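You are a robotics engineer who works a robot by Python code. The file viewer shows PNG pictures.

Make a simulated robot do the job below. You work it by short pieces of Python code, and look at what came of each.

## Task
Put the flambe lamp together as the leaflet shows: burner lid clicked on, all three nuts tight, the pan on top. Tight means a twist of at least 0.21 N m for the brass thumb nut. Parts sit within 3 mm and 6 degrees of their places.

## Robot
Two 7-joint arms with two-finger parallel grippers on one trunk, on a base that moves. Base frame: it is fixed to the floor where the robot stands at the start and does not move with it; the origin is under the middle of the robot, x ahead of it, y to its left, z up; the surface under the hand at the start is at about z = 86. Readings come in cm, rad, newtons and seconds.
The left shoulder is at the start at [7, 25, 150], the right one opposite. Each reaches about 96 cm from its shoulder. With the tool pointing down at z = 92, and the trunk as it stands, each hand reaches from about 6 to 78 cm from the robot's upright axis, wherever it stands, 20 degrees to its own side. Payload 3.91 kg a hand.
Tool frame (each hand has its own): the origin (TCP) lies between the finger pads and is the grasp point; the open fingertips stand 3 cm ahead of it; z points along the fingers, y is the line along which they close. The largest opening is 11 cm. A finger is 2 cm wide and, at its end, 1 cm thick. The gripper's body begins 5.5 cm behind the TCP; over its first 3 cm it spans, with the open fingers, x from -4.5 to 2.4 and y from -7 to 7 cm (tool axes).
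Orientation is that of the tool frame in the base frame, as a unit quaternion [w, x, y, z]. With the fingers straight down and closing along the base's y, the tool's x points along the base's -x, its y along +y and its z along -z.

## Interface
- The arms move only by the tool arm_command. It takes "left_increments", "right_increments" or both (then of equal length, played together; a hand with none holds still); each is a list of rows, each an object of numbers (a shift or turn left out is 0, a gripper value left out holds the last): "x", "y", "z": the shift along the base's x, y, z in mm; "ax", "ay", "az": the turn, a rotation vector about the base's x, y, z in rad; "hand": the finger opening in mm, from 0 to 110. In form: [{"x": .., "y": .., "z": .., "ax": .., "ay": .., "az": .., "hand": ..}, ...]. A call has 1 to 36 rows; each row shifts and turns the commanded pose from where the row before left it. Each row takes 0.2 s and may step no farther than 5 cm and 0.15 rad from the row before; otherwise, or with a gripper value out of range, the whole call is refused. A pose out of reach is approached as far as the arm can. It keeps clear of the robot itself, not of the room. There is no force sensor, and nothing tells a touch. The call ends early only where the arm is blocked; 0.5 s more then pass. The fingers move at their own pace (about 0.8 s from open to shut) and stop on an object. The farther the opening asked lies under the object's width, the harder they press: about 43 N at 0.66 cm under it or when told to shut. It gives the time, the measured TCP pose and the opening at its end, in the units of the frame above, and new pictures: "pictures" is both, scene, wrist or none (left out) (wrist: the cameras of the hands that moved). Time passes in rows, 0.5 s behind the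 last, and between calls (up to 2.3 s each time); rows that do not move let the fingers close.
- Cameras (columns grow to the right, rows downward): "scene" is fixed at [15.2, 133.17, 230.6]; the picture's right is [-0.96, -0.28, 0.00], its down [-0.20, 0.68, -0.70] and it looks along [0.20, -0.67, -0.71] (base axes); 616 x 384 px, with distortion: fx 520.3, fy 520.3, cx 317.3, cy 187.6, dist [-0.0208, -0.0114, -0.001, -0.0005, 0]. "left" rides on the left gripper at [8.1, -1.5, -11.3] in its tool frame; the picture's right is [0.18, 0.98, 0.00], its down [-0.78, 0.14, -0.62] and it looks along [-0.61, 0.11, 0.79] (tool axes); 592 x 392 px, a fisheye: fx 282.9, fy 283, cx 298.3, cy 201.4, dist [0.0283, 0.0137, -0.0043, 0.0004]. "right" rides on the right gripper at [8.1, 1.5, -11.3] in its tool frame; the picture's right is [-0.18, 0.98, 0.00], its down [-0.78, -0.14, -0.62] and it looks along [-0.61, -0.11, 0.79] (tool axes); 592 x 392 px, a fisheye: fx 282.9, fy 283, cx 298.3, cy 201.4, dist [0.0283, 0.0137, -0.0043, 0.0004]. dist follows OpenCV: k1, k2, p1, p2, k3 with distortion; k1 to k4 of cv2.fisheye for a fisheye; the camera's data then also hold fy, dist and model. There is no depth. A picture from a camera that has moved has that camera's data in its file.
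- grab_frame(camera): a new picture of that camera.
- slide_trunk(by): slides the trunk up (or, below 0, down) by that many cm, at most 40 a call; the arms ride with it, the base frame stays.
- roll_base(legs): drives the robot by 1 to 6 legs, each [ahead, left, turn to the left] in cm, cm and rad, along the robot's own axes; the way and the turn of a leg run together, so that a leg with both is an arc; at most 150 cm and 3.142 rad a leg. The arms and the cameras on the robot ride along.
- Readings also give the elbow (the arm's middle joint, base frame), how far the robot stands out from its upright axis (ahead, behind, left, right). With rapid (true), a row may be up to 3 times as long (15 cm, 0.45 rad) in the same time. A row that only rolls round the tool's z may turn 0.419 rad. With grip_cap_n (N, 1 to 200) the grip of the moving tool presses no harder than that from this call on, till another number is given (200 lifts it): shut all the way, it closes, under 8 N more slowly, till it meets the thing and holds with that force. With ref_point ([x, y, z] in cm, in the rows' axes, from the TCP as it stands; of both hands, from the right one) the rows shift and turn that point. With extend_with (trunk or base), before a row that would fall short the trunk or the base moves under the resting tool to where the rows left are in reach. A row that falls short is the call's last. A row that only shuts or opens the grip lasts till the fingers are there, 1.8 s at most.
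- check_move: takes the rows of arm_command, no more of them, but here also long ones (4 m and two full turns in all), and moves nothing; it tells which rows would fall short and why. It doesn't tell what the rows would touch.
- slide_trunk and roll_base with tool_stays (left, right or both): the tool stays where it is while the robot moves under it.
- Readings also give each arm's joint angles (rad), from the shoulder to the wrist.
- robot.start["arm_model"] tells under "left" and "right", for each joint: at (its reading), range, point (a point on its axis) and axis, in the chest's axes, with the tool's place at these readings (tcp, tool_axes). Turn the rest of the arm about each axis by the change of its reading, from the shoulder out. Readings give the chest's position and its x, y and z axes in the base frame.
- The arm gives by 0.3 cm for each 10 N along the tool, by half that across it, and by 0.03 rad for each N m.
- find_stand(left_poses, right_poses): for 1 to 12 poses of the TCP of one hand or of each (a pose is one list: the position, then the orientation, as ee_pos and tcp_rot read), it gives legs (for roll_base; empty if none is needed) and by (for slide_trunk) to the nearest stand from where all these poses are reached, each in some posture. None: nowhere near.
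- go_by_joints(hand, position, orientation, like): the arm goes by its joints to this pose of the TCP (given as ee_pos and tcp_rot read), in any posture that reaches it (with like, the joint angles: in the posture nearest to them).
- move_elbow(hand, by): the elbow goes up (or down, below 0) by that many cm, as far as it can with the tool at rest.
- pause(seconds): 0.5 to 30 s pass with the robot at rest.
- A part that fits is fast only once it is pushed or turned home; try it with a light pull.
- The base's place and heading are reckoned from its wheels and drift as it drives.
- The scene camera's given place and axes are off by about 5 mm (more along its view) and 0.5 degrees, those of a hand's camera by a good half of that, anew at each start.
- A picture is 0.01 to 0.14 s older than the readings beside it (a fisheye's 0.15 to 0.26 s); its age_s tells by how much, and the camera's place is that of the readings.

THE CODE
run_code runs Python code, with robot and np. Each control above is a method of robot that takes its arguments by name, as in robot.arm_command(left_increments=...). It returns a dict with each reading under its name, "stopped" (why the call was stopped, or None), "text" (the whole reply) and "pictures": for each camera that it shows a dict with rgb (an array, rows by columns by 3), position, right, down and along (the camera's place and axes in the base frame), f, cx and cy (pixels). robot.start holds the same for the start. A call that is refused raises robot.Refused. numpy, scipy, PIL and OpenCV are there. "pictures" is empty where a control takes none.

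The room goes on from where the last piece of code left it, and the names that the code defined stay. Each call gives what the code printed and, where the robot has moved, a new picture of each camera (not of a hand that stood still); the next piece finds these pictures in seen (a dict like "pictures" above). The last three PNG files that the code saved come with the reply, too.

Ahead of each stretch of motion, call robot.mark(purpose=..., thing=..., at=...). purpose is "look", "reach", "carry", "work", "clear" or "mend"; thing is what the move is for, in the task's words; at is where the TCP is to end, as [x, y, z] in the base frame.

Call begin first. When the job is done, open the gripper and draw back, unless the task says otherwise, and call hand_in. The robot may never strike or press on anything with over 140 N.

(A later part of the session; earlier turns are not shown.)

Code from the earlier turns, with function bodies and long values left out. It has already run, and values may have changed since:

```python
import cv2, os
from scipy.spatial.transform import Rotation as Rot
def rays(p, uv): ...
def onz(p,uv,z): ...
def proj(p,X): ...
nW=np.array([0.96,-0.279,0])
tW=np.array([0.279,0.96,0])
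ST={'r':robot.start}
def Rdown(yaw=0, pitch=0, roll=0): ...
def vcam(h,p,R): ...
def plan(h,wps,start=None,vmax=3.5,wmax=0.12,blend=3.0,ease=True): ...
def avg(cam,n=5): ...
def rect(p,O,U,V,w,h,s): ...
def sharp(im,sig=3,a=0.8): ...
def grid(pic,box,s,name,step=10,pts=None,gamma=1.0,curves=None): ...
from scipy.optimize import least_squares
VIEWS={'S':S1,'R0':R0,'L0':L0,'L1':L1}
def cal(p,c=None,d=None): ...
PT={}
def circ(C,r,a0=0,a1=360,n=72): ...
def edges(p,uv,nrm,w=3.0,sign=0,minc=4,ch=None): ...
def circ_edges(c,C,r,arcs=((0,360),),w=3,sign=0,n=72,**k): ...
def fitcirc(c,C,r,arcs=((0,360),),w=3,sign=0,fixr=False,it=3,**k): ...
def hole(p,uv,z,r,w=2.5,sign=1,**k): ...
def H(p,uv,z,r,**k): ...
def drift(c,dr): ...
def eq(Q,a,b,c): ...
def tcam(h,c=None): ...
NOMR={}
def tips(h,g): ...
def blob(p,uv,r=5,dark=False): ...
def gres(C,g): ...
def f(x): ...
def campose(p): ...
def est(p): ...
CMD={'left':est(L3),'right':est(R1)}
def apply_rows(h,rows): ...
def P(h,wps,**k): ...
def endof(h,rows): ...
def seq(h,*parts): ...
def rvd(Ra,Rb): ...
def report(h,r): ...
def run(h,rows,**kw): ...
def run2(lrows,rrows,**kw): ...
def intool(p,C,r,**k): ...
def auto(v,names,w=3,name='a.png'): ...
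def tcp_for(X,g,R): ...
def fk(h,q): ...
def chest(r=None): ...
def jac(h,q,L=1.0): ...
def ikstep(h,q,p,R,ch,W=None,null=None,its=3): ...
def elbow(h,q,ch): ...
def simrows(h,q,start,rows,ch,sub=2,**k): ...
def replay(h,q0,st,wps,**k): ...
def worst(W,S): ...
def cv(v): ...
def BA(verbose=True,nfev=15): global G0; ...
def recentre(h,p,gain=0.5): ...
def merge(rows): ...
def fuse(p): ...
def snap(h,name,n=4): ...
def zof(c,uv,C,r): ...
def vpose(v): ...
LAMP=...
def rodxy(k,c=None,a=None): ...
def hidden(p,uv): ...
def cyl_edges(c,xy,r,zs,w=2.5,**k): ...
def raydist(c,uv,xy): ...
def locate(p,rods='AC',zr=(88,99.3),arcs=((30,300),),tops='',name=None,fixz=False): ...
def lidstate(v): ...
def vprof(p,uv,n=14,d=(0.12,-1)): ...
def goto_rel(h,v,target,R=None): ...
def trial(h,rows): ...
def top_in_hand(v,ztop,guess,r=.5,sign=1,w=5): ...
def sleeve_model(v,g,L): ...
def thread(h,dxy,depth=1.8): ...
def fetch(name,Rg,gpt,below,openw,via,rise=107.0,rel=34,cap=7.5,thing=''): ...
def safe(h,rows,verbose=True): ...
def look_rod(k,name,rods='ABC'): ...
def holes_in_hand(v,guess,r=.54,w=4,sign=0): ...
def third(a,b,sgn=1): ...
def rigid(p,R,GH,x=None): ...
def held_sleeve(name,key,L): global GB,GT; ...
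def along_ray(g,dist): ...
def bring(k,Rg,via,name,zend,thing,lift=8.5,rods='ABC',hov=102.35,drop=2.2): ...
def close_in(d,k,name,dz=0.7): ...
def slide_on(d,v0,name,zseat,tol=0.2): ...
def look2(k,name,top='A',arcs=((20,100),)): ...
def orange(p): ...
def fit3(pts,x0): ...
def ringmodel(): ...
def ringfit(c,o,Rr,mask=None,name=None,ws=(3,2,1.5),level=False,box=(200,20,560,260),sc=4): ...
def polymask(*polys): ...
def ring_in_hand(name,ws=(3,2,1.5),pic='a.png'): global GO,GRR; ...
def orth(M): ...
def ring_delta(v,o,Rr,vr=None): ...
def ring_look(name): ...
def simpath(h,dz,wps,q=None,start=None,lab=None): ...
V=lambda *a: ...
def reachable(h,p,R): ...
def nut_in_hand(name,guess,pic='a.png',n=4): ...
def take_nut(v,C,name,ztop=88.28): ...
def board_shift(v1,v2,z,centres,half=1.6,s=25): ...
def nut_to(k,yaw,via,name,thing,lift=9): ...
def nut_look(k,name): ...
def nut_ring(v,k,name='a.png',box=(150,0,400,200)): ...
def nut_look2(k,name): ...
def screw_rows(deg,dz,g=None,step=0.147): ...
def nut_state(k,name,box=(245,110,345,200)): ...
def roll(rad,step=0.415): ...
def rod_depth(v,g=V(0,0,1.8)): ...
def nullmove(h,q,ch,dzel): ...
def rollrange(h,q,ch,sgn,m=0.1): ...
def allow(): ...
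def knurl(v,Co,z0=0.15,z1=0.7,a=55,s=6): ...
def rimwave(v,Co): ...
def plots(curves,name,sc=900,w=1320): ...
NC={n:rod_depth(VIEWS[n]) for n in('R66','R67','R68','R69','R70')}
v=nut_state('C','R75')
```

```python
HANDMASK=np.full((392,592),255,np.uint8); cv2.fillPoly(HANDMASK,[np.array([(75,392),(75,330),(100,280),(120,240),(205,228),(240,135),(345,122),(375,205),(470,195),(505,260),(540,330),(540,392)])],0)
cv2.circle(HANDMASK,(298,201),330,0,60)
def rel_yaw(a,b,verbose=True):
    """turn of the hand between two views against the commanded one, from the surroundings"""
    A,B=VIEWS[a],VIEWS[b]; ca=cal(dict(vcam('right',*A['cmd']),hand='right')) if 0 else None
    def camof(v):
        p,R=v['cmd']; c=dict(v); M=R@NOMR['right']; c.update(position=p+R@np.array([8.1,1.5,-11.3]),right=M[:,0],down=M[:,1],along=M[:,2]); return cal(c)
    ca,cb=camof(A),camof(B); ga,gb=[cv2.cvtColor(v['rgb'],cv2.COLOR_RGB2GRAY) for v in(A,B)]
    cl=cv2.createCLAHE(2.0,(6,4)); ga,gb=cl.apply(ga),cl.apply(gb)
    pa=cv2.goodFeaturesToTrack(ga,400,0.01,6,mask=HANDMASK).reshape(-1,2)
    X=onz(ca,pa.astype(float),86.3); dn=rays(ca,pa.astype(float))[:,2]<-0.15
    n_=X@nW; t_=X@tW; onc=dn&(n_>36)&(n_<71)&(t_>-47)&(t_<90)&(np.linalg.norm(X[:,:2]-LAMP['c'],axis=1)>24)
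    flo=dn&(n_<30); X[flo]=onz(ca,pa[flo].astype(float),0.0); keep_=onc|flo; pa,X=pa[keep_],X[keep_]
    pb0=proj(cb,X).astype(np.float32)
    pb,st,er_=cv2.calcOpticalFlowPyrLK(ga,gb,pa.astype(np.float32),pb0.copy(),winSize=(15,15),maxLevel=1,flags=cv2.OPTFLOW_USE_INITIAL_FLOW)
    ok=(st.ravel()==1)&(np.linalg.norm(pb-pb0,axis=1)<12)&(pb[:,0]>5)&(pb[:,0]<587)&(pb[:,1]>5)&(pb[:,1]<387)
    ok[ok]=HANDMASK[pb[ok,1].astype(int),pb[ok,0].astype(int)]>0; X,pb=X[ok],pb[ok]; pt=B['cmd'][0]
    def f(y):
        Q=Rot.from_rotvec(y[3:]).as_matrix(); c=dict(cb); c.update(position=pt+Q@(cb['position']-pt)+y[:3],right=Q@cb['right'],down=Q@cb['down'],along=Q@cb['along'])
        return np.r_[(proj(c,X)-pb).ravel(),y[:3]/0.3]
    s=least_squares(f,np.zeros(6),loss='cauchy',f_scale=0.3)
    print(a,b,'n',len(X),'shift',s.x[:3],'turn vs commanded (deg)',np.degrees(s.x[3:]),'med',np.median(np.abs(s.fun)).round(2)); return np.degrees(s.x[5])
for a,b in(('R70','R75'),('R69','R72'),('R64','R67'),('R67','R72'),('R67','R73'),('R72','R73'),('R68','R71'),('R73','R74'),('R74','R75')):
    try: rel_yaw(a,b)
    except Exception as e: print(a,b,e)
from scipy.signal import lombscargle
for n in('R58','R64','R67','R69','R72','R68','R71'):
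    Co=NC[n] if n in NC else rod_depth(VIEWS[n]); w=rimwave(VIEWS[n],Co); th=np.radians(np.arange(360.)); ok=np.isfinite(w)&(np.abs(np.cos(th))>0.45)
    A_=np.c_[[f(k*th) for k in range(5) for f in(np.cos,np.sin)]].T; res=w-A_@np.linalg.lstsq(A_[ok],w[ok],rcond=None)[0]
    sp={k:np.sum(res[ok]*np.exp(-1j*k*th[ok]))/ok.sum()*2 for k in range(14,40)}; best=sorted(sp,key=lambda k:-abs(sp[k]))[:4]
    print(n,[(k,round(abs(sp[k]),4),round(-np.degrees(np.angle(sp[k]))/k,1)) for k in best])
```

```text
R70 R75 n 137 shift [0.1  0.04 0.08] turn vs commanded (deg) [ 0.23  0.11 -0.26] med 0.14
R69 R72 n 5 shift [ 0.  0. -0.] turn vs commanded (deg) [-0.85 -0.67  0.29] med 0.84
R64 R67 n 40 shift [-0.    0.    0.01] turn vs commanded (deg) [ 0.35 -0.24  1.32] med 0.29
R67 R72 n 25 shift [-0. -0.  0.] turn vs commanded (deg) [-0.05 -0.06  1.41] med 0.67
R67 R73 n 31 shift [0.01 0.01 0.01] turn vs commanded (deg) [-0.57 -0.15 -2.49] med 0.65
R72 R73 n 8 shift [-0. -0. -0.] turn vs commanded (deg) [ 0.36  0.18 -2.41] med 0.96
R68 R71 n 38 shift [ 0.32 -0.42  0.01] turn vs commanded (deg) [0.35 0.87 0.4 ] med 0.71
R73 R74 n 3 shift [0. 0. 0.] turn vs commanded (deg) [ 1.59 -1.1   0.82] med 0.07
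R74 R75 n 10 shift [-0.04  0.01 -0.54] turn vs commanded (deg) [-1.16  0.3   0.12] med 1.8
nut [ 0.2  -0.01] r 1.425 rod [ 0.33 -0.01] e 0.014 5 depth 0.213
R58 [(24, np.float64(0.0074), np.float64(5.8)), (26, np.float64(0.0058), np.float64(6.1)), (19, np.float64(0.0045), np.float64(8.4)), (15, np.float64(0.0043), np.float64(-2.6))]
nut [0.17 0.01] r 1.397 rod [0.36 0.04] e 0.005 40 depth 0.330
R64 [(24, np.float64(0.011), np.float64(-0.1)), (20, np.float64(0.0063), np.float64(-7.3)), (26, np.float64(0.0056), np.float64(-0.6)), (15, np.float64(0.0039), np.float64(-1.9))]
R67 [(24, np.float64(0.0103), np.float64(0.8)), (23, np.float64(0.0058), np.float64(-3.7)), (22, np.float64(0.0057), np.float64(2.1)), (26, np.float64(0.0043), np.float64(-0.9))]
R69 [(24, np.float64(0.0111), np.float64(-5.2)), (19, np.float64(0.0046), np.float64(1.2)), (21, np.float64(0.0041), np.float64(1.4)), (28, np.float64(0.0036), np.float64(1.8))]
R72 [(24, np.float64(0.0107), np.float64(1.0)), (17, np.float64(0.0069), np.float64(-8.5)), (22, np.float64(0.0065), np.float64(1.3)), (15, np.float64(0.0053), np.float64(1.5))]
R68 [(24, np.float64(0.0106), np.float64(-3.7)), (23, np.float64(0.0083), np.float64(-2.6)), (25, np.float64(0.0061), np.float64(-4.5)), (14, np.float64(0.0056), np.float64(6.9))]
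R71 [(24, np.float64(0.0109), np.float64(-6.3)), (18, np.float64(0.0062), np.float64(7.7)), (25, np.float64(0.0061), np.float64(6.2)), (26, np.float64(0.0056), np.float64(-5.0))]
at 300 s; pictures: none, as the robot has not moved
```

```python
def phase(v,Co=None,verbose=True):
    Co=rod_depth(v) if Co is None else Co
    w=rimwave(v,Co); th=np.radians(np.arange(360.)); out=[]
    for sel in(np.abs(np.cos(th))>0.45,np.cos(th)>0.45,np.cos(th)<-0.45):
        ok=np.isfinite(w)&sel
        if ok.sum()<40: out.append((0,0,int(ok.sum()))); continue
        A_=np.c_[[f(k*th) for k in range(5) for f in(np.cos,np.sin)]].T; res=w-A_@np.linalg.lstsq(A_[ok],w[ok],rcond=1e-4)[0]
        z=np.sum(np.clip(res[ok],-.03,.03)*np.exp(-24j*th[ok]))/ok.sum()*2; out.append((round(float(abs(z)),4),round(float(-np.degrees(np.angle(z))/24),1),int(ok.sum())))
    if verbose: print('   knurl phase (amp,deg,n) all/near/far',out)
    return out[0][1]
for n in['R%d'%i for i in range(62,76)]:
    print(n,end=' '); phase(VIEWS[n])
```

```text
R62 nut [0.19 0.  ] r 1.377 rod [0.44 0.05] e 0.019 37 depth 0.424
   knurl phase (amp,deg,n) all/near/far [(0.0109, 3.5, 208), (0.0083, 3.1, 81), (0.0125, 2.8, 127)]
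R63 nut [0.18 0.01] r 1.388 rod [0.4  0.03] e 0.012 37 depth 0.379
   knurl phase (amp,deg,n) all/near/far [(0.0113, 3.1, 179), (0.0047, 1.1, 56), (0.0144, 3.1, 123)]
R64 nut [0.17 0.01] r 1.397 rod [0.36 0.04] e 0.005 40 depth 0.330
   knurl phase (amp,deg,n) all/near/far [(0.0101, -0.0, 247), (0.0135, -0.1, 125), (0.0056, 0.2, 122)]
R65 nut [-0.08 -0.11] r 1.404 rod [ 0.15 -0.08] e 0.019 40 depth 0.382
   knurl phase (amp,deg,n) all/near/far [(0.0095, 0.1, 227), (0.0126, 0.2, 100), (0.0106, -0.5, 127)]
R66 nut [-0.02 -0.02] r 1.409 rod [0.16 0.  ] e 0.006 40 depth 0.294
   knurl phase (amp,deg,n) all/near/far [(0.0085, 1.6, 233), (0.0057, 1.2, 112), (0.0105, 1.7, 121)]
R67 nut [-0.04 -0.01] r 1.420 rod [0.09 0.01] e 0.007 40 depth 0.205
   knurl phase (amp,deg,n) all/near/far [(0.0097, 0.7, 250), (0.0113, -0.1, 127), (0.0094, 1.7, 123)]
R68 nut [-0.   -0.02] r 1.434 rod [0.09 0.01] e 0.009 40 depth 0.149
   knurl phase (amp,deg,n) all/near/far [(0.0106, -3.7, 153), (0.0109, -3.5, 127), (0, 0, 26)]
R69 nut [-0.04 -0.  ] r 1.425 rod [0.04 0.01] e 0.009 40 depth 0.125
   knurl phase (amp,deg,n) all/near/far [(0.011, -5.3, 250), (0.0103, -5.5, 127), (0.0102, -5.0, 123)]
R70 nut [ 0.01 -0.02] r 1.384 rod [0.08 0.01] e 0.006 40 depth 0.111
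   knurl phase (amp,deg,n) all/near/far [(0.01, 0.0, 180), (0.0127, 0.7, 53), (0.0084, -0.1, 127)]
R71 nut [ 0.09 -0.  ] r 1.415 rod [0.1  0.01] e 0.014 40 depth 0.008
   knurl phase (amp,deg,n) all/near/far [(0.0105, -6.5, 183), (0.0106, -6.7, 127), (0.0111, -6.1, 56)]
R72 nut [0.   0.01] r 1.395 rod [0.01 0.01] e 0.007 40 depth 0.018
   knurl phase (amp,deg,n) all/near/far [(0.009, 1.1, 246), (0.0083, 0.2, 125), (0.0117, 1.7, 121)]
R73 nut [0.02 0.  ] r 1.376 rod [0.02 0.02] e 0.003 40 depth 0.002
   knurl phase (amp,deg,n) all/near/far [(0.0098, 0.1, 248), (0.0105, -0.0, 126), (0.0092, 0.6, 122)]
R74 nut [0.02 0.  ] r 1.371 rod [0.04 0.02] e 0.007 40 depth 0.040
   knurl phase (amp,deg,n) all/near/far [(0.0116, 0.6, 165), (0.0087, 1.8, 42), (0.0136, 1.3, 123)]
R75 nut [0.02 0.  ] r 1.365 rod [0.05 0.02] e 0.007 40 depth 0.048
   knurl phase (amp,deg,n) all/near/far [(0.0114, 0.9, 189), (0.0151, 1.3, 63), (0.0096, 0.6, 126)]
at 300 s; pictures: none, as the robot has not moved
```

```python
run('right',[{'hand':42}]+roll(-np.radians(270))+[{'hand':0}]+roll(np.radians(80),0.28),grip_cap_n=24)
v=nut_state('C','R76'); phase(v)
```

```text
right t 306.0 cmd [ 48.1    1.07 103.45] meas-cmd [ 0.07  0.11 -0.11] [ 0.34 -0.39 -0.47] grip 2.66 stopped None
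   j [0.267, 0.686, -0.757, 2.023, 0.679, -1.682, 0.367] elbow [22.46, -26.25, 119.71] chest z 149.98
R76 est-cmd [ 0.11  0.2  -0.08] [ 0.31 -0.35 -0.44]
lamp shift in left view px [array([-0.2 ,  0.57]), array([-0.27,  1.12]), array([-0.07,  0.79])]
["right joints allow a turn about the tool's z of: [3.491, -3.665]"]
nut [0.16 0.02] r 1.420 rod [0.14 0.  ] e 0.015 40 depth -0.024
   knurl phase (amp,deg,n) all/near/far [(0.0083, 0.6, 171), (0.0093, 0.7, 127), (0.0046, 1.7, 44)]
at 306 s; pictures: scene, right, a.png
```

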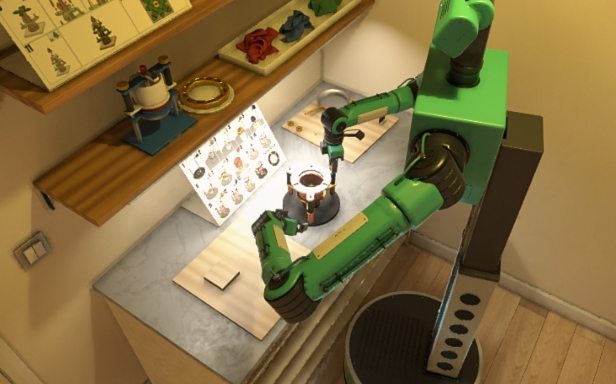

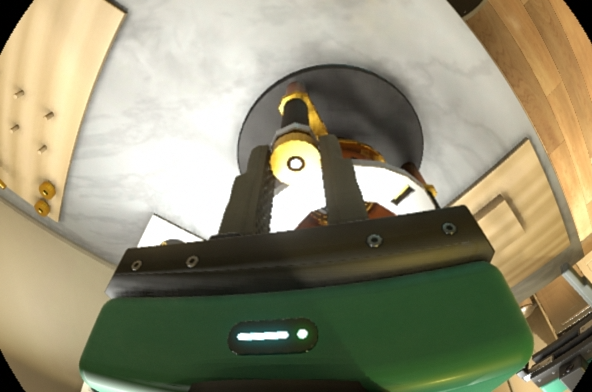

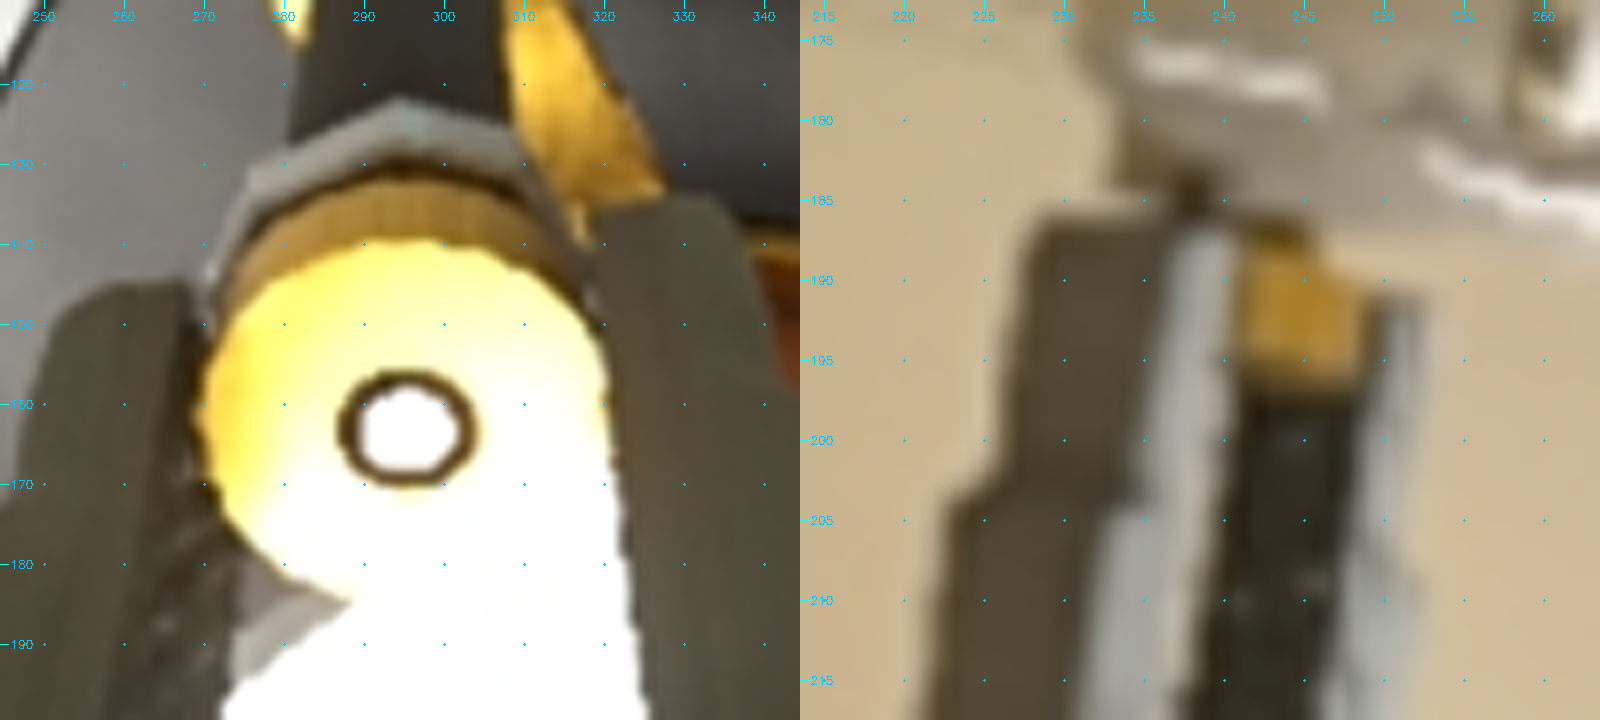

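```python
run('right',roll(np.radians(95),0.28))
v=nut_state('C','R77'); phase(v)
```

```text
right t 307.5 cmd [ 48.1    1.07 103.45] meas-cmd [-0.06  0.02 -0.03] [-0.35 -0.32 -0.25] grip 2.66 stopped None
   j [0.028, 0.344, -0.351, 2.021, 0.342, -1.902, 1.639] elbow [15.81, -14.75, 111.95] chest z 149.86
R77 est-cmd [-0.03  0.08 -0.09] [-0.34 -0.33 -0.23]
lamp shift in left view px [array([-0.23,  0.63]), array([-0.32,  1.33]), array([-0.24,  0.83])]
["right joints allow a turn about the tool's z of: [1.745, -5.411]"]
nut [0.16 0.02] r 1.399 rod [0.13 0.01] e 0.010 40 depth -0.055
   knurl phase (amp,deg,n) all/near/far [(0.01, 0.5, 248), (0.0122, 0.1, 125), (0.0074, 1.1, 123)]
at 308 s; pictures: scene, right, a.png
```

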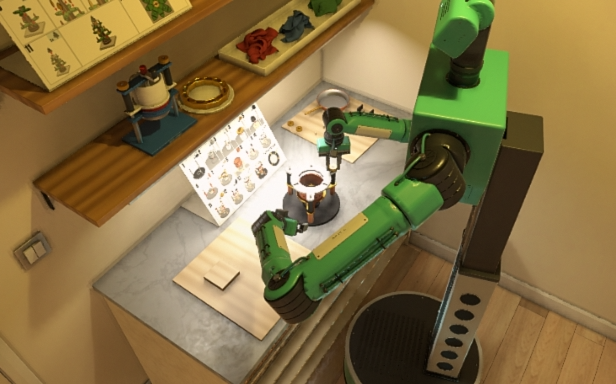

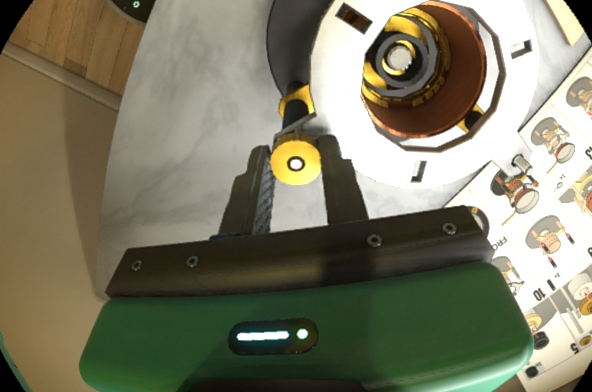

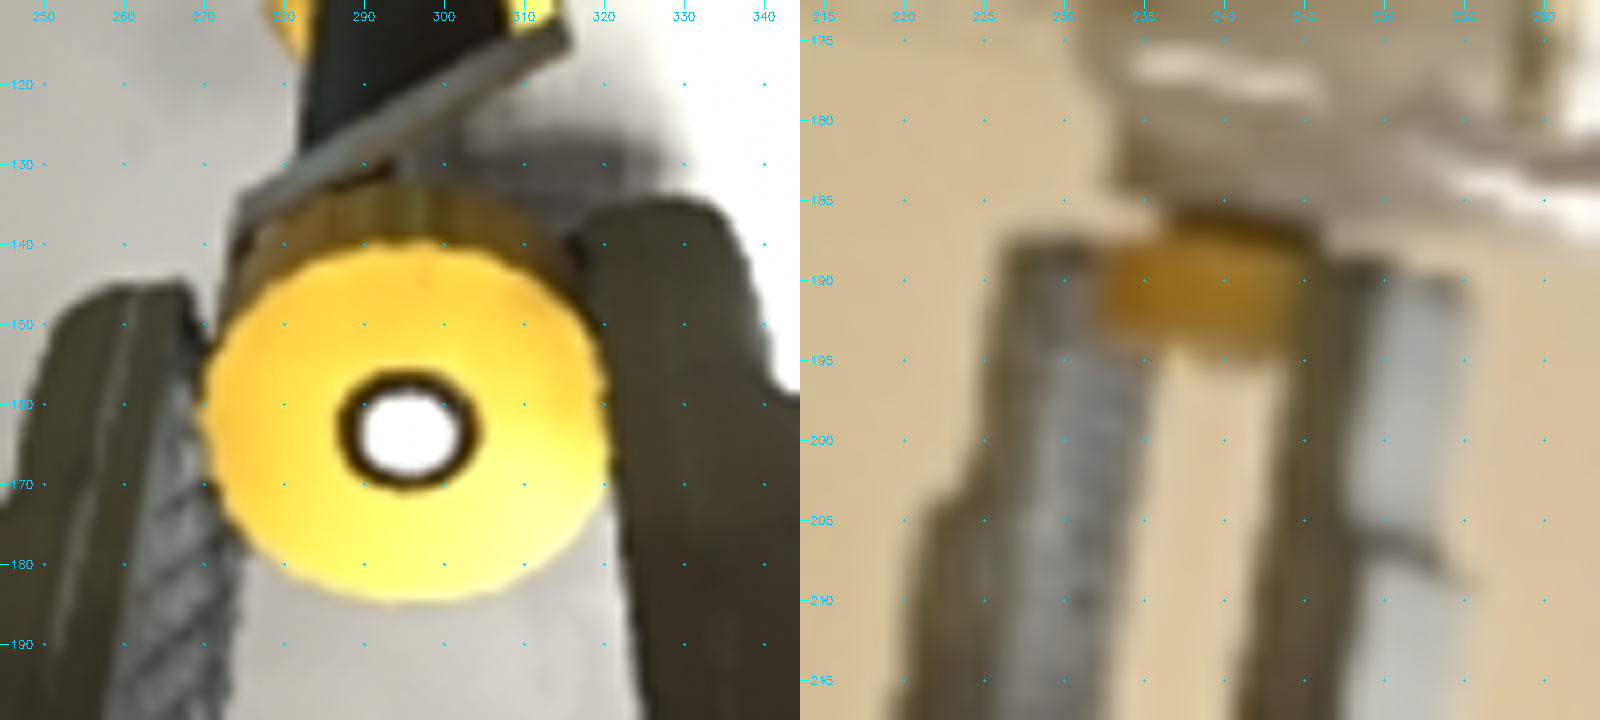

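```python
run('right',roll(np.radians(95),0.28))
v=nut_state('C','R78'); phase(v)
```

```text
right t 309.1 cmd [ 48.1    1.07 103.45] meas-cmd [-0.06  0.06 -0.09] [-0.26  0.19  0.05] grip 2.72 stopped None
   j [-0.051, -0.162, 0.035, 2.019, -0.178, -1.957, 2.702] elbow [12.84, 4.42, 110.56] chest z 149.95
R78 est-cmd [-0.07  0.12 -0.07] [-0.3   0.18  0.05]
lamp shift in left view px [array([-0.05,  0.64]), array([0.03, 1.16]), array([-0.04,  0.78])]
["right joints allow a turn about the tool's z of: [0.0, -6.283]"]
nut [0.24 0.01] r 1.370 rod [ 0.29 -0.02] e 0.027 40 depth 0.076
   knurl phase (amp,deg,n) all/near/far [(0.009, 6.2, 197), (0.0062, 6.1, 70), (0.0092, 5.8, 127)]
at 309 s; pictures: scene, right, a.png
```

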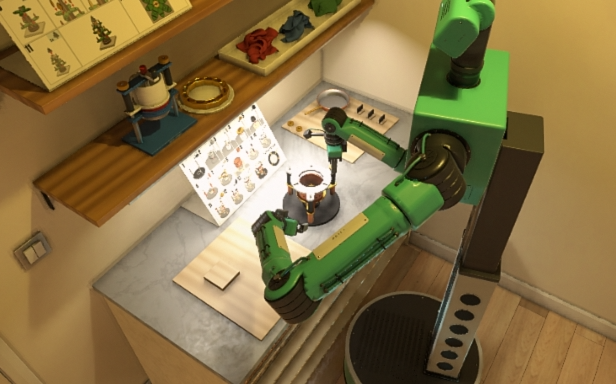

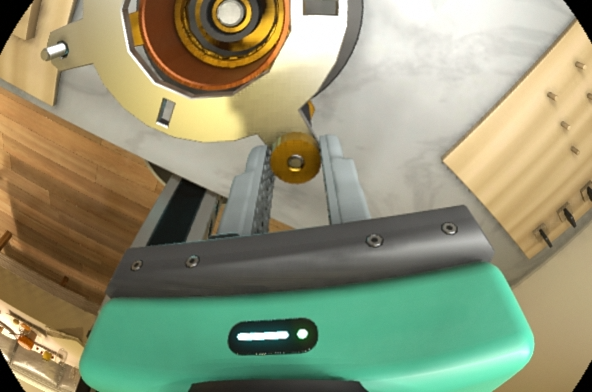

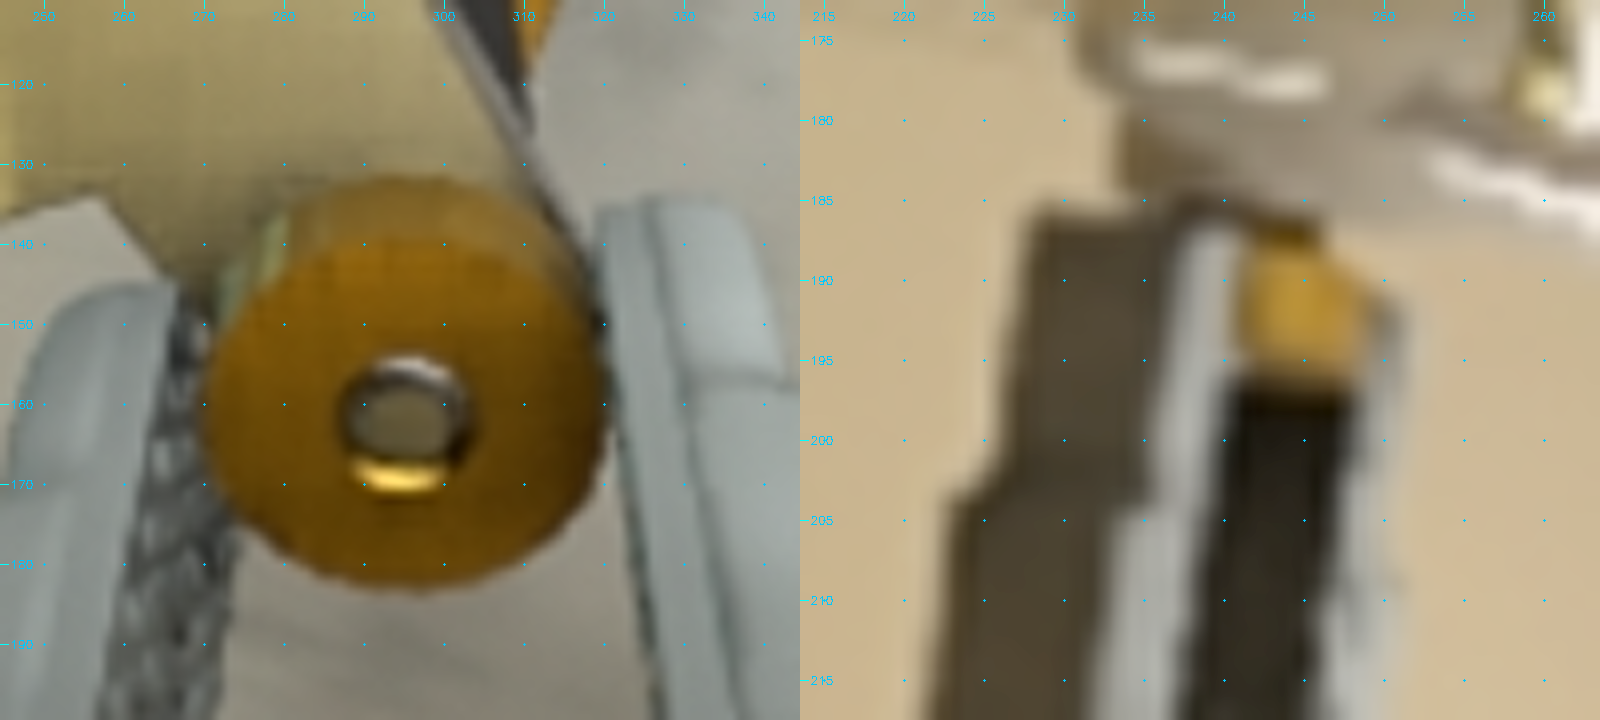

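```python
p,R=CMD['right']; d=R@[0.10,0,0]*10
run('right',[{'hand':42},{'x':float(d[0]),'y':float(d[1]),'z':-1.0}]+roll(-np.radians(105))+[{'hand':0}],grip_cap_n=43)
v=nut_state('C','R79'); phase(v)
run('right',roll(np.radians(35),0.13))
v=nut_state('C','R80'); phase(v)
```

```text
right t 311.6 cmd [ 48.19   1.11 103.35] meas-cmd [-0.16  0.36  0.08] [-0.3   0.16  0.23] grip 2.61 stopped None
   j [0.038, 0.349, -0.363, 2.014, 0.356, -1.906, 1.47] elbow [16.38, -15.14, 112.17] chest z 149.92
R79 est-cmd [-0.14  0.34  0.03] [-0.31  0.19  0.24]
lamp shift in left view px [array([0.21, 0.63]), array([0.19, 0.99]), array([0.05, 0.72])]
["right joints allow a turn about the tool's z of: [1.745, -5.236]"]
nut [-0.04  0.01] r 1.414 rod [-0.07 -0.01] e 0.009 40 depth -0.054
   knurl phase (amp,deg,n) all/near/far [(0.0082, 0.6, 244), (0.0089, 0.7, 127), (0.0061, 0.1, 117)]
right t 312.9 cmd [ 48.19   1.11 103.35] meas-cmd [-0.08  0.16  0.07] [-0.48  0.33  0.21] grip 2.63 stopped None
   j [-0.016, 0.178, -0.22, 2.014, 0.175, -1.958, 1.88] elbow [14.37, -8.51, 110.71] chest z 149.92
R80 est-cmd [-0.06  0.23  0.03] [-0.47  0.26  0.18]
lamp shift in left view px [array([-0.13,  0.65]), array([-0.11,  1.24]), array([-0.09,  0.83])]
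["right joints allow a turn about the tool's z of: [1.222, -5.76]"]
nut [0.02 0.01] r 1.380 rod [-0.01  0.01] e 0.007 40 depth -0.059
   knurl phase (amp,deg,n) all/near/far [(0.0084, -5.2, 245), (0.0156, -4.8, 123), (0.0015, -4.7, 122)]
at 313 s; pictures: scene, right, a.png
```

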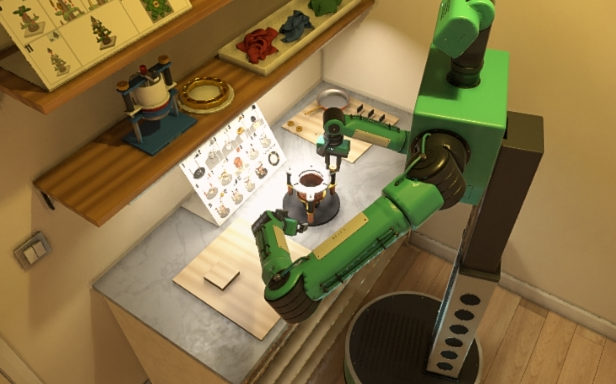

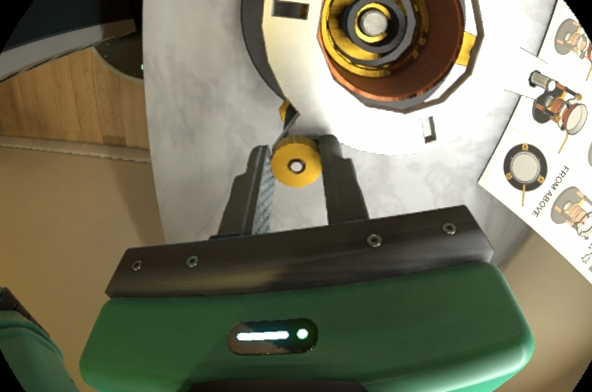

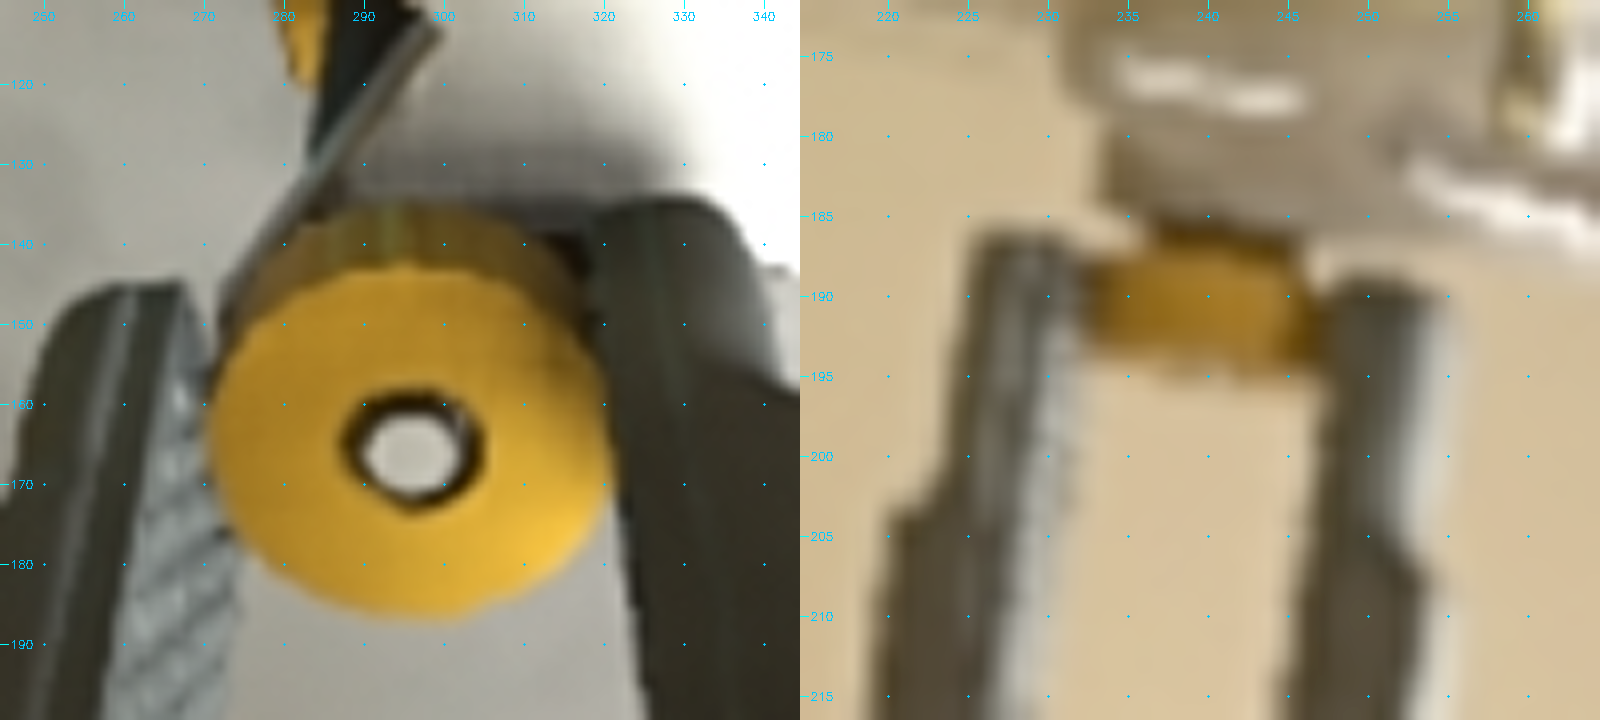

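```python
run('right',roll(np.radians(19),0.1))
v=nut_state('C','R81'); phase(v)
```

```text
right t 314.0 cmd [ 48.19   1.11 103.35] meas-cmd [-0.03  0.19  0.08] [-0.2   0.28  0.55] grip 2.7 stopped None
   j [-0.031, 0.087, -0.15, 2.016, 0.087, -1.969, 2.1] elbow [13.56, -5.15, 109.95] chest z 149.88
R81 est-cmd [-0.04  0.19  0.05] [-0.17  0.19  0.55]
lamp shift in left view px [array([-0.09,  0.63]), array([-0.02,  1.16]), array([-0.07,  0.81])]
["right joints allow a turn about the tool's z of: [0.873, -6.109]"]
nut [-0.05  0.  ] r 1.377 rod [-0.06  0.01] e 0.013 40 depth -0.017
   knurl phase (amp,deg,n) all/near/far [(0.0102, 3.3, 168), (0.0131, 2.0, 45), (0.012, 3.3, 123)]
at 314 s; pictures: scene, right, a.png
```

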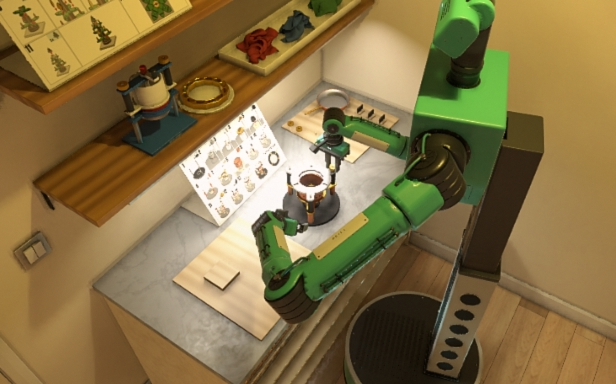

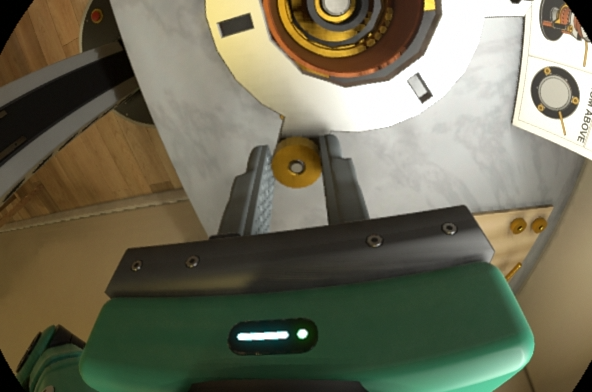

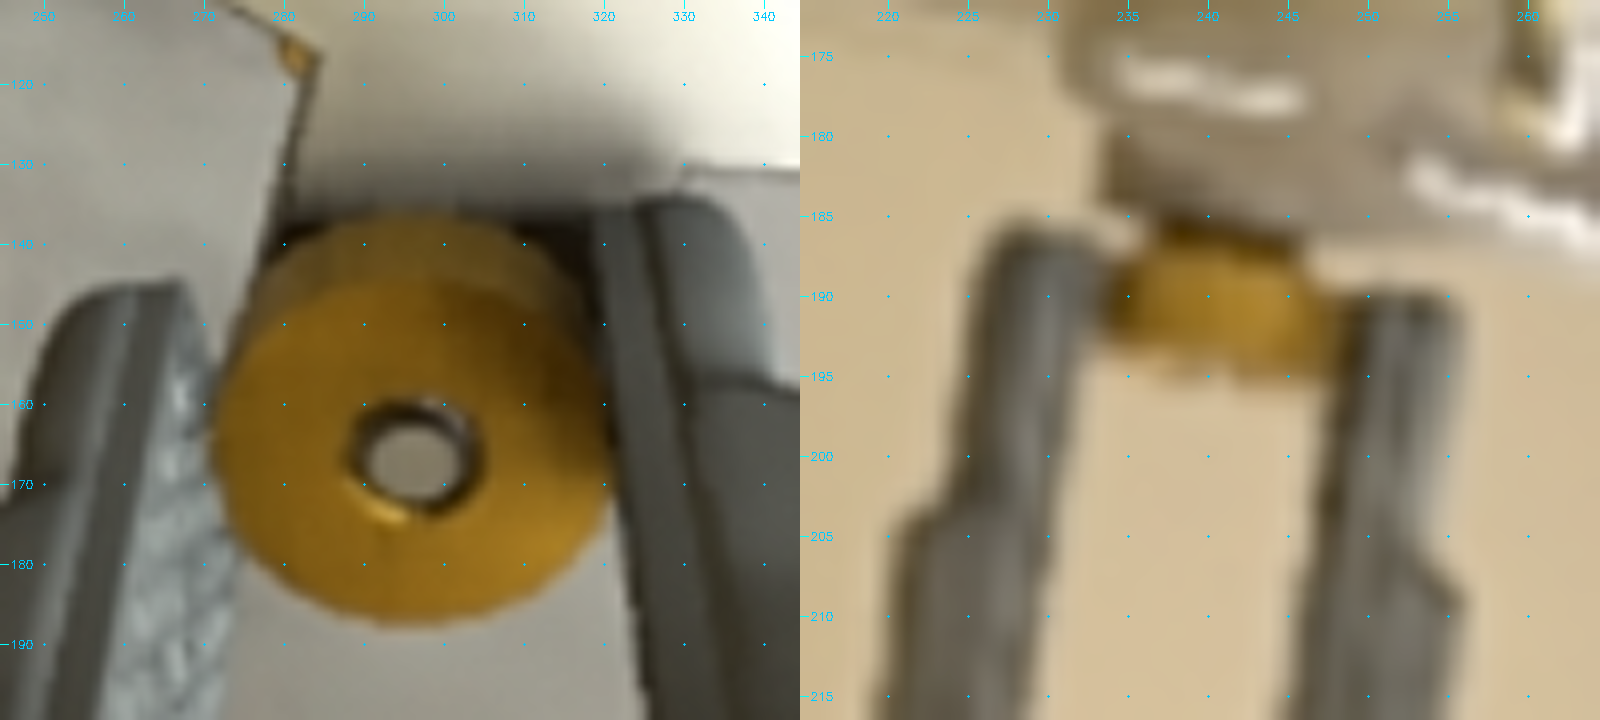

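```python
run('right',roll(np.radians(20),0.1))
v=nut_state('C','R82'); phase(v)
```

```text
right t 315.2 cmd [ 48.19   1.11 103.35] meas-cmd [0.02 0.13 0.02] [-0.3   0.11  0.75] grip 2.63 stopped None
   j [-0.044, -0.009, -0.08, 2.014, -0.017, -1.97, 2.332] elbow [13.01, -1.22, 110.13] chest z 149.91
R82 est-cmd [ 0.04  0.2  -0.03] [-0.29  0.09  0.75]
lamp shift in left view px [array([-0.12,  0.63]), array([-0.08,  1.22]), array([-0.11,  0.78])]
["right joints allow a turn about the tool's z of: [0.524, -6.283]"]
nut [0.01 0.01] r 1.368 rod [0.02 0.04] e 0.014 40 depth 0.007
   knurl phase (amp,deg,n) all/near/far [(0.0071, -2.3, 173), (0.0172, -1.9, 50), (0.0049, -1.4, 123)]
at 315 s; pictures: scene, right, a.png
```

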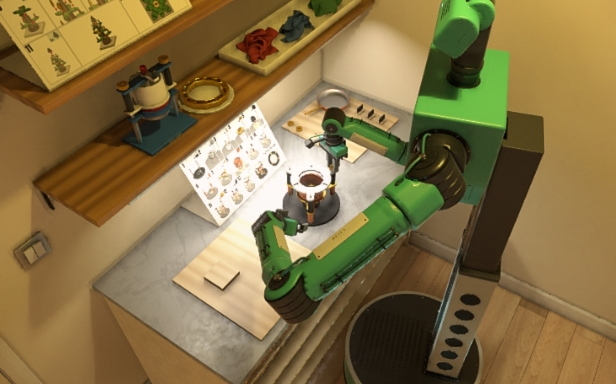

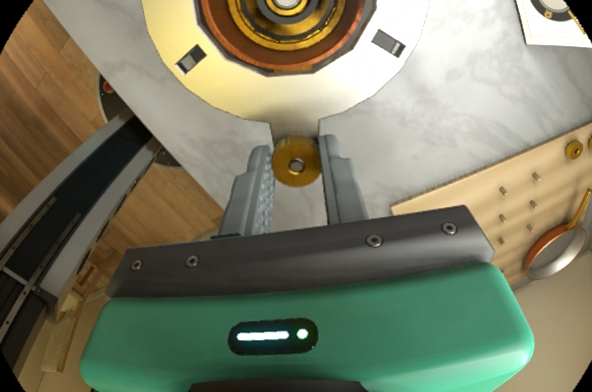

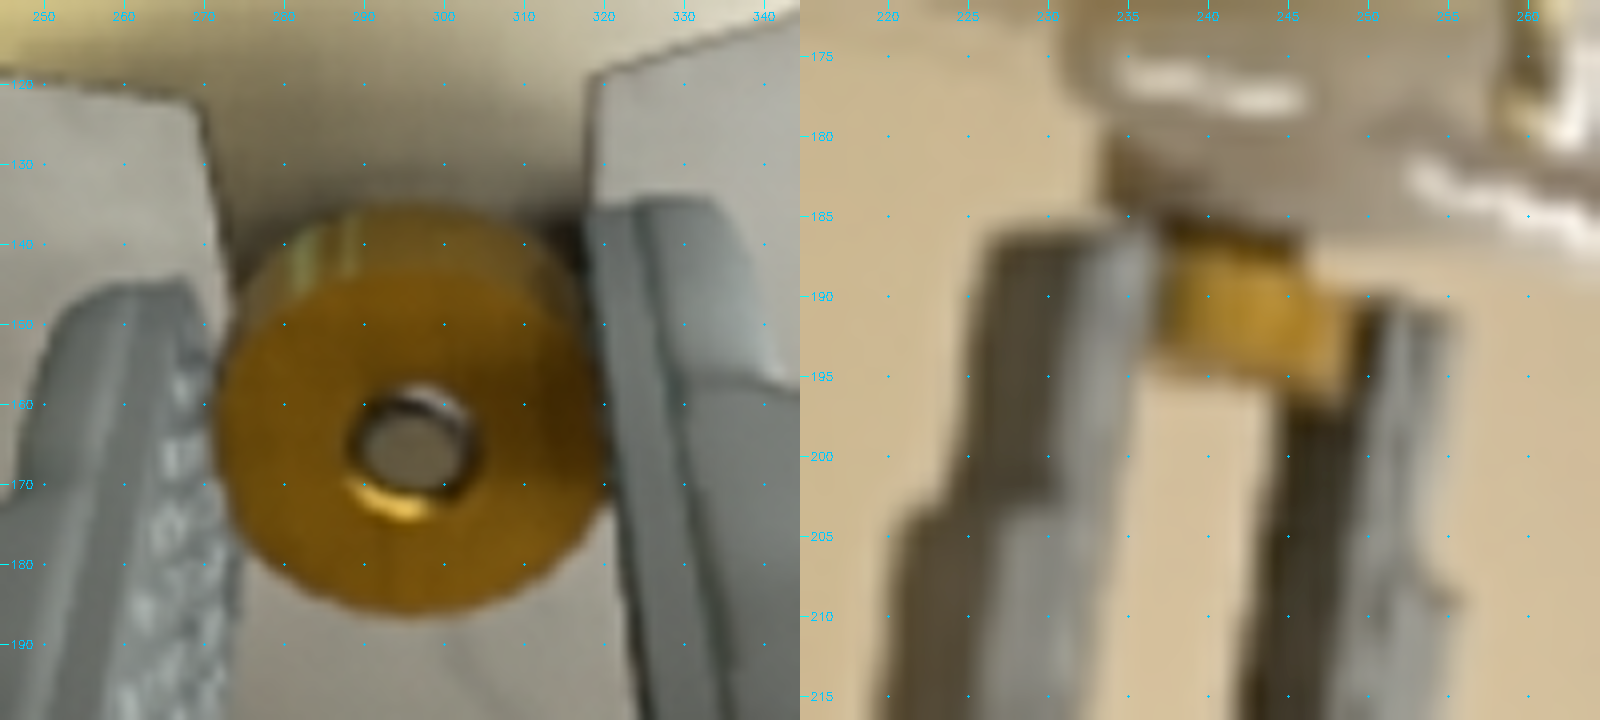

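```python
def yawof(R): return np.degrees(np.arctan2(R[1,1],R[0,1]))-90
p0,R0_=CMD['right']; y0=yawof(R0_); y0=(y0+180)%360-180; print(y0)
g1=PT['nut1']+V(0,0.03,0.03)
wps=[(p0+[0,0,1.2],Rdown(y0+25)),(p0+[0.5,-1,3.0],Rdown(y0+50)),(V(58,-15,104.5),Rdown(y0+100)),(np.r_[g1[:2]+[-1,1],97.5],Rdown(45)),(np.r_[g1[:2],93.3],Rdown(60))]
rows=seq('right',[{'hand':44}],(wps,dict(blend=3,wmax=0.14)))
ok=safe('right',rows); trial('right',rows)
q=simpath('right',0,[('',)+w for w in wps]+[('n1',np.r_[g1[:2],90.1],Rdown(60)),('',np.r_[g1[:2],96],Rdown(75)),('via',V(58.5,-13,103.5),Rdown(150)),('B',V(63.4,5.4,106.6),Rdown(215)),('Bdn',V(63.4,5.4,103.6),Rdown(215))])
ch=chest(); a1,q1,E1=rollrange('right',q,ch,-1); a2,q2,E2=rollrange('right',q1,ch,1); print(a1,q1,a2,q2)
```

```text
-130.18104764795592
rows 27 elbow t min -18.3 z 110..126 shelf 7.7 margin [ 1.11  0.39  1.96  0.46  2.01 -0.01  0.66] every row is in reach
  margin [ 1.11  0.39  1.95  0.46  2.   -0.01  0.66] elbow t -18.4 z 110..126 shelf 7.7 end [ 0.77  0.56 -0.62  0.53  0.86 -1.22 -1.27]
  n1     q [ 0.92  0.42 -0.61  0.09  0.86 -1.05 -1.47] minmargin 0.06(j4) elbow t -4.1 z 129 shelf 10.3
  via    q [ 1.72  0.09 -0.22 -1.47  0.69 -0.33 -3.4 ] minmargin -1.51(j4) elbow t 3.1 z 158 shelf 0.3
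  B      q [ 1.79 -0.22 -0.08 -1.39  0.31 -0.41 -3.84] minmargin -1.51(j4) elbow t 10.5 z 160 shelf 5.0
  Bdn    q [ 1.71 -0.22 -0.09 -1.34  0.31 -0.39 -3.84] minmargin -1.37(j4) elbow t 21.1 z 158 shelf 6.1
0 [ 1.71 -0.22 -0.09 -1.34  0.31 -0.39 -3.84] 0.7000000000000001 [ 1.7  -0.3  -0.2  -1.34  0.59 -0.43 -3.33]
at 315 s; pictures: scene
```

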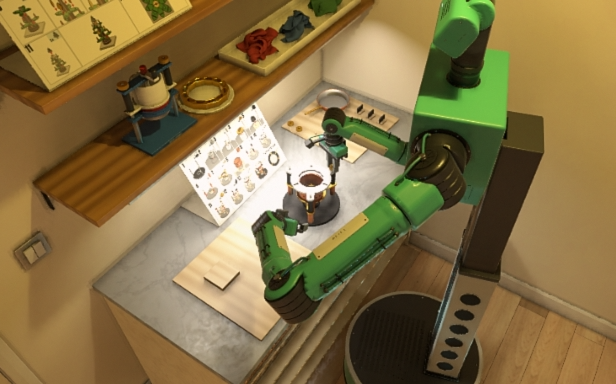

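```python
ch0=chest(); qn=np.array(ST['r']['right_joint angles'])
def solve(h,p,R,dz,q,n=30):
    ch=(ch0[0]+[0,0,dz],ch0[1]); st=(ch[0]+ch[1]@fk(h,q)[0],ch[1]@jac(h,q)[2]); return np.array(simrows(h,q,st,plan(h,[(p,R)],start=st),ch))[-1],ch
for k in 'BA':
  for dz in (0,-5,-10):
    q,ch=solve('right',np.r_[rodxy(k),103.4],Rdown(40),dz,np.array(VIEWS['R68']['j']))
    for X in (-4,0,5,10):
        qq=nullmove('right',q,ch,X) if X else q; a1,q1,E1=rollrange('right',qq,ch,-1); a2,q2,E2=rollrange('right',q1,ch,1); 
        print(k,dz,X,'start',q1.round(2),'yaw %.0f'%(yawof(ch[1]@jac('right',q1)[2])%360),'elbow',elbow('right',q1,ch).round(0),'stroke %.2f'%a2,q2.round(2))
```

```text
B 0 -4 start [ 0.85  0.58 -1.24  1.54  0.99 -1.45 -2.9 ] yaw 218 elbow [ 39. -22. 128.] stroke 6.55 [ 0.34 -0.3   0.15  1.54 -0.34 -1.84  2.61]
B 0 0 start [ 0.97  0.6  -1.42  1.54  1.08 -1.36 -2.9 ] yaw 220 elbow [ 41. -23. 131.] stroke 6.60 [ 0.34 -0.06 -0.12  1.54 -0.02 -1.88  2.88]
B 0 5 start [ 1.11  0.61 -1.62  1.54  1.19 -1.25 -2.89] yaw 223 elbow [ 43. -23. 135.] stroke 6.25 [ 0.47  0.3  -0.57  1.54  0.5  -1.78  2.9 ]
B 0 10 start [ 1.24  0.59 -1.82  1.54  1.28 -1.14 -2.9 ] yaw 226 elbow [ 45. -23. 138.] stroke 6.00 [ 0.71  0.52 -1.02  1.54  0.85 -1.57  2.86]
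B -5 -4 start [ 0.9   0.61 -1.21  1.63  1.03 -1.54 -2.87] yaw 218 elbow [ 40. -23. 125.] stroke 4.50 [ 0.42  0.14 -0.34  1.63  0.29 -1.98  1.08]
B -5 0 start [ 1.01  0.63 -1.37  1.63  1.12 -1.46 -2.88] yaw 220 elbow [ 41. -24. 127.] stroke 5.60 [ 0.43  0.15 -0.35  1.63  0.3  -1.97  2.14]
B -5 5 start [ 1.13  0.64 -1.55  1.63  1.2  -1.35 -2.88] yaw 223 elbow [ 43. -24. 131.] stroke 6.20 [ 0.51  0.32 -0.56  1.63  0.55 -1.89  2.88]
B -5 10 start [ 1.26  0.64 -1.73  1.63  1.29 -1.25 -2.89] yaw 226 elbow [ 44. -24. 135.] stroke 6.00 [ 0.75  0.54 -0.98  1.63  0.89 -1.67  2.89]
B -10 -4 start [ 0.95  0.62 -1.17  1.69  1.08 -1.63 -2.9 ] yaw 220 elbow [ 41. -24. 121.] stroke 3.35 [ 0.59  0.36 -0.59  1.69  0.64 -1.97  0.16]
B -10 0 start [ 1.04  0.65 -1.3   1.69  1.15 -1.55 -2.86] yaw 220 elbow [ 42. -24. 124.] stroke 4.45 [ 0.58  0.35 -0.58  1.7   0.64 -1.98  1.25]
B -10 5 start [ 1.16  0.67 -1.47  1.69  1.23 -1.46 -2.87] yaw 223 elbow [ 43. -25. 127.] stroke 6.00 [ 0.58  0.35 -0.58  1.69  0.63 -1.98  2.75]
B -10 10 start [ 1.28  0.67 -1.63  1.69  1.31 -1.36 -2.89] yaw 226 elbow [ 44. -25. 130.] stroke 5.95 [ 0.8   0.56 -0.95  1.69  0.95 -1.76  2.87]
A 0 -4 start [ 0.9   0.48 -1.5   1.79  0.94 -1.46 -2.88] yaw 241 elbow [ 42. -19. 128.] stroke 5.85 [ 0.06 -0.29 -0.23  1.79 -0.28 -1.91  1.82]
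A 0 0 start [ 1.07  0.48 -1.7   1.79  1.04 -1.33 -2.89] yaw 246 elbow [ 45. -18. 132.] stroke 7.00 [ 0.06 -0.29 -0.24  1.79 -0.28 -1.91  2.87]
A 0 5 start [ 1.22  0.45 -1.89  1.79  1.13 -1.2  -2.87] yaw 249 elbow [ 47. -17. 137.] stroke 6.60 [ 0.23  0.09 -0.59  1.79  0.21 -1.92  2.89]
A 0 10 start [ 1.35  0.39 -2.07  1.79  1.21 -1.07 -2.85] yaw 252 elbow [ 49. -15. 141.] stroke 6.25 [ 0.49  0.35 -0.97  1.79  0.6  -1.77  2.86]
A -5 -4 start [ 0.96  0.5  -1.46  1.88  1.   -1.54 -2.89] yaw 243 elbow [ 43. -19. 124.] stroke 3.50 [ 0.41  0.24 -0.77  1.88  0.49 -1.97  0.15]
A -5 0 start [ 1.09  0.5  -1.62  1.88  1.08 -1.43 -2.88] yaw 246 elbow [ 45. -19. 128.] stroke 4.55 [ 0.4   0.24 -0.77  1.88  0.48 -1.97  1.14]
A -5 5 start [ 1.23  0.49 -1.79  1.88  1.16 -1.32 -2.87] yaw 249 elbow [ 47. -19. 132.] stroke 5.75 [ 0.4   0.24 -0.77  1.88  0.48 -1.98  2.29]
A -5 10 start [ 1.36  0.45 -1.94  1.88  1.23 -1.2  -2.87] yaw 252 elbow [ 49. -18. 136.] stroke 6.25 [ 0.53  0.34 -0.93  1.88  0.65 -1.88  2.9 ]
A -10 -4 start [ 1.    0.5  -1.4   1.94  1.07 -1.64 -2.87] yaw 243 elbow [ 43. -19. 121.] stroke 2.70 [ 0.6   0.35 -0.92  1.94  0.74 -1.97 -0.44]
A -10 0 start [ 1.12  0.52 -1.53  1.94  1.14 -1.54 -2.87] yaw 246 elbow [ 45. -20. 124.] stroke 3.70 [ 0.6   0.34 -0.92  1.94  0.74 -1.98  0.51]
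A -10 5 start [ 1.24  0.51 -1.67  1.94  1.2  -1.44 -2.88] yaw 249 elbow [ 47. -20. 128.] stroke 4.85 [ 0.6   0.35 -0.93  1.94  0.74 -1.97  1.61]
A -10 10 start [ 1.35  0.5  -1.81  1.94  1.26 -1.33 -2.89] yaw 252 elbow [ 48. -19. 132.] stroke 6.10 [ 0.6   0.35 -0.93  1.94  0.74 -1.97  2.81]
at 315 s; pictures: none, as the robot has not moved
```

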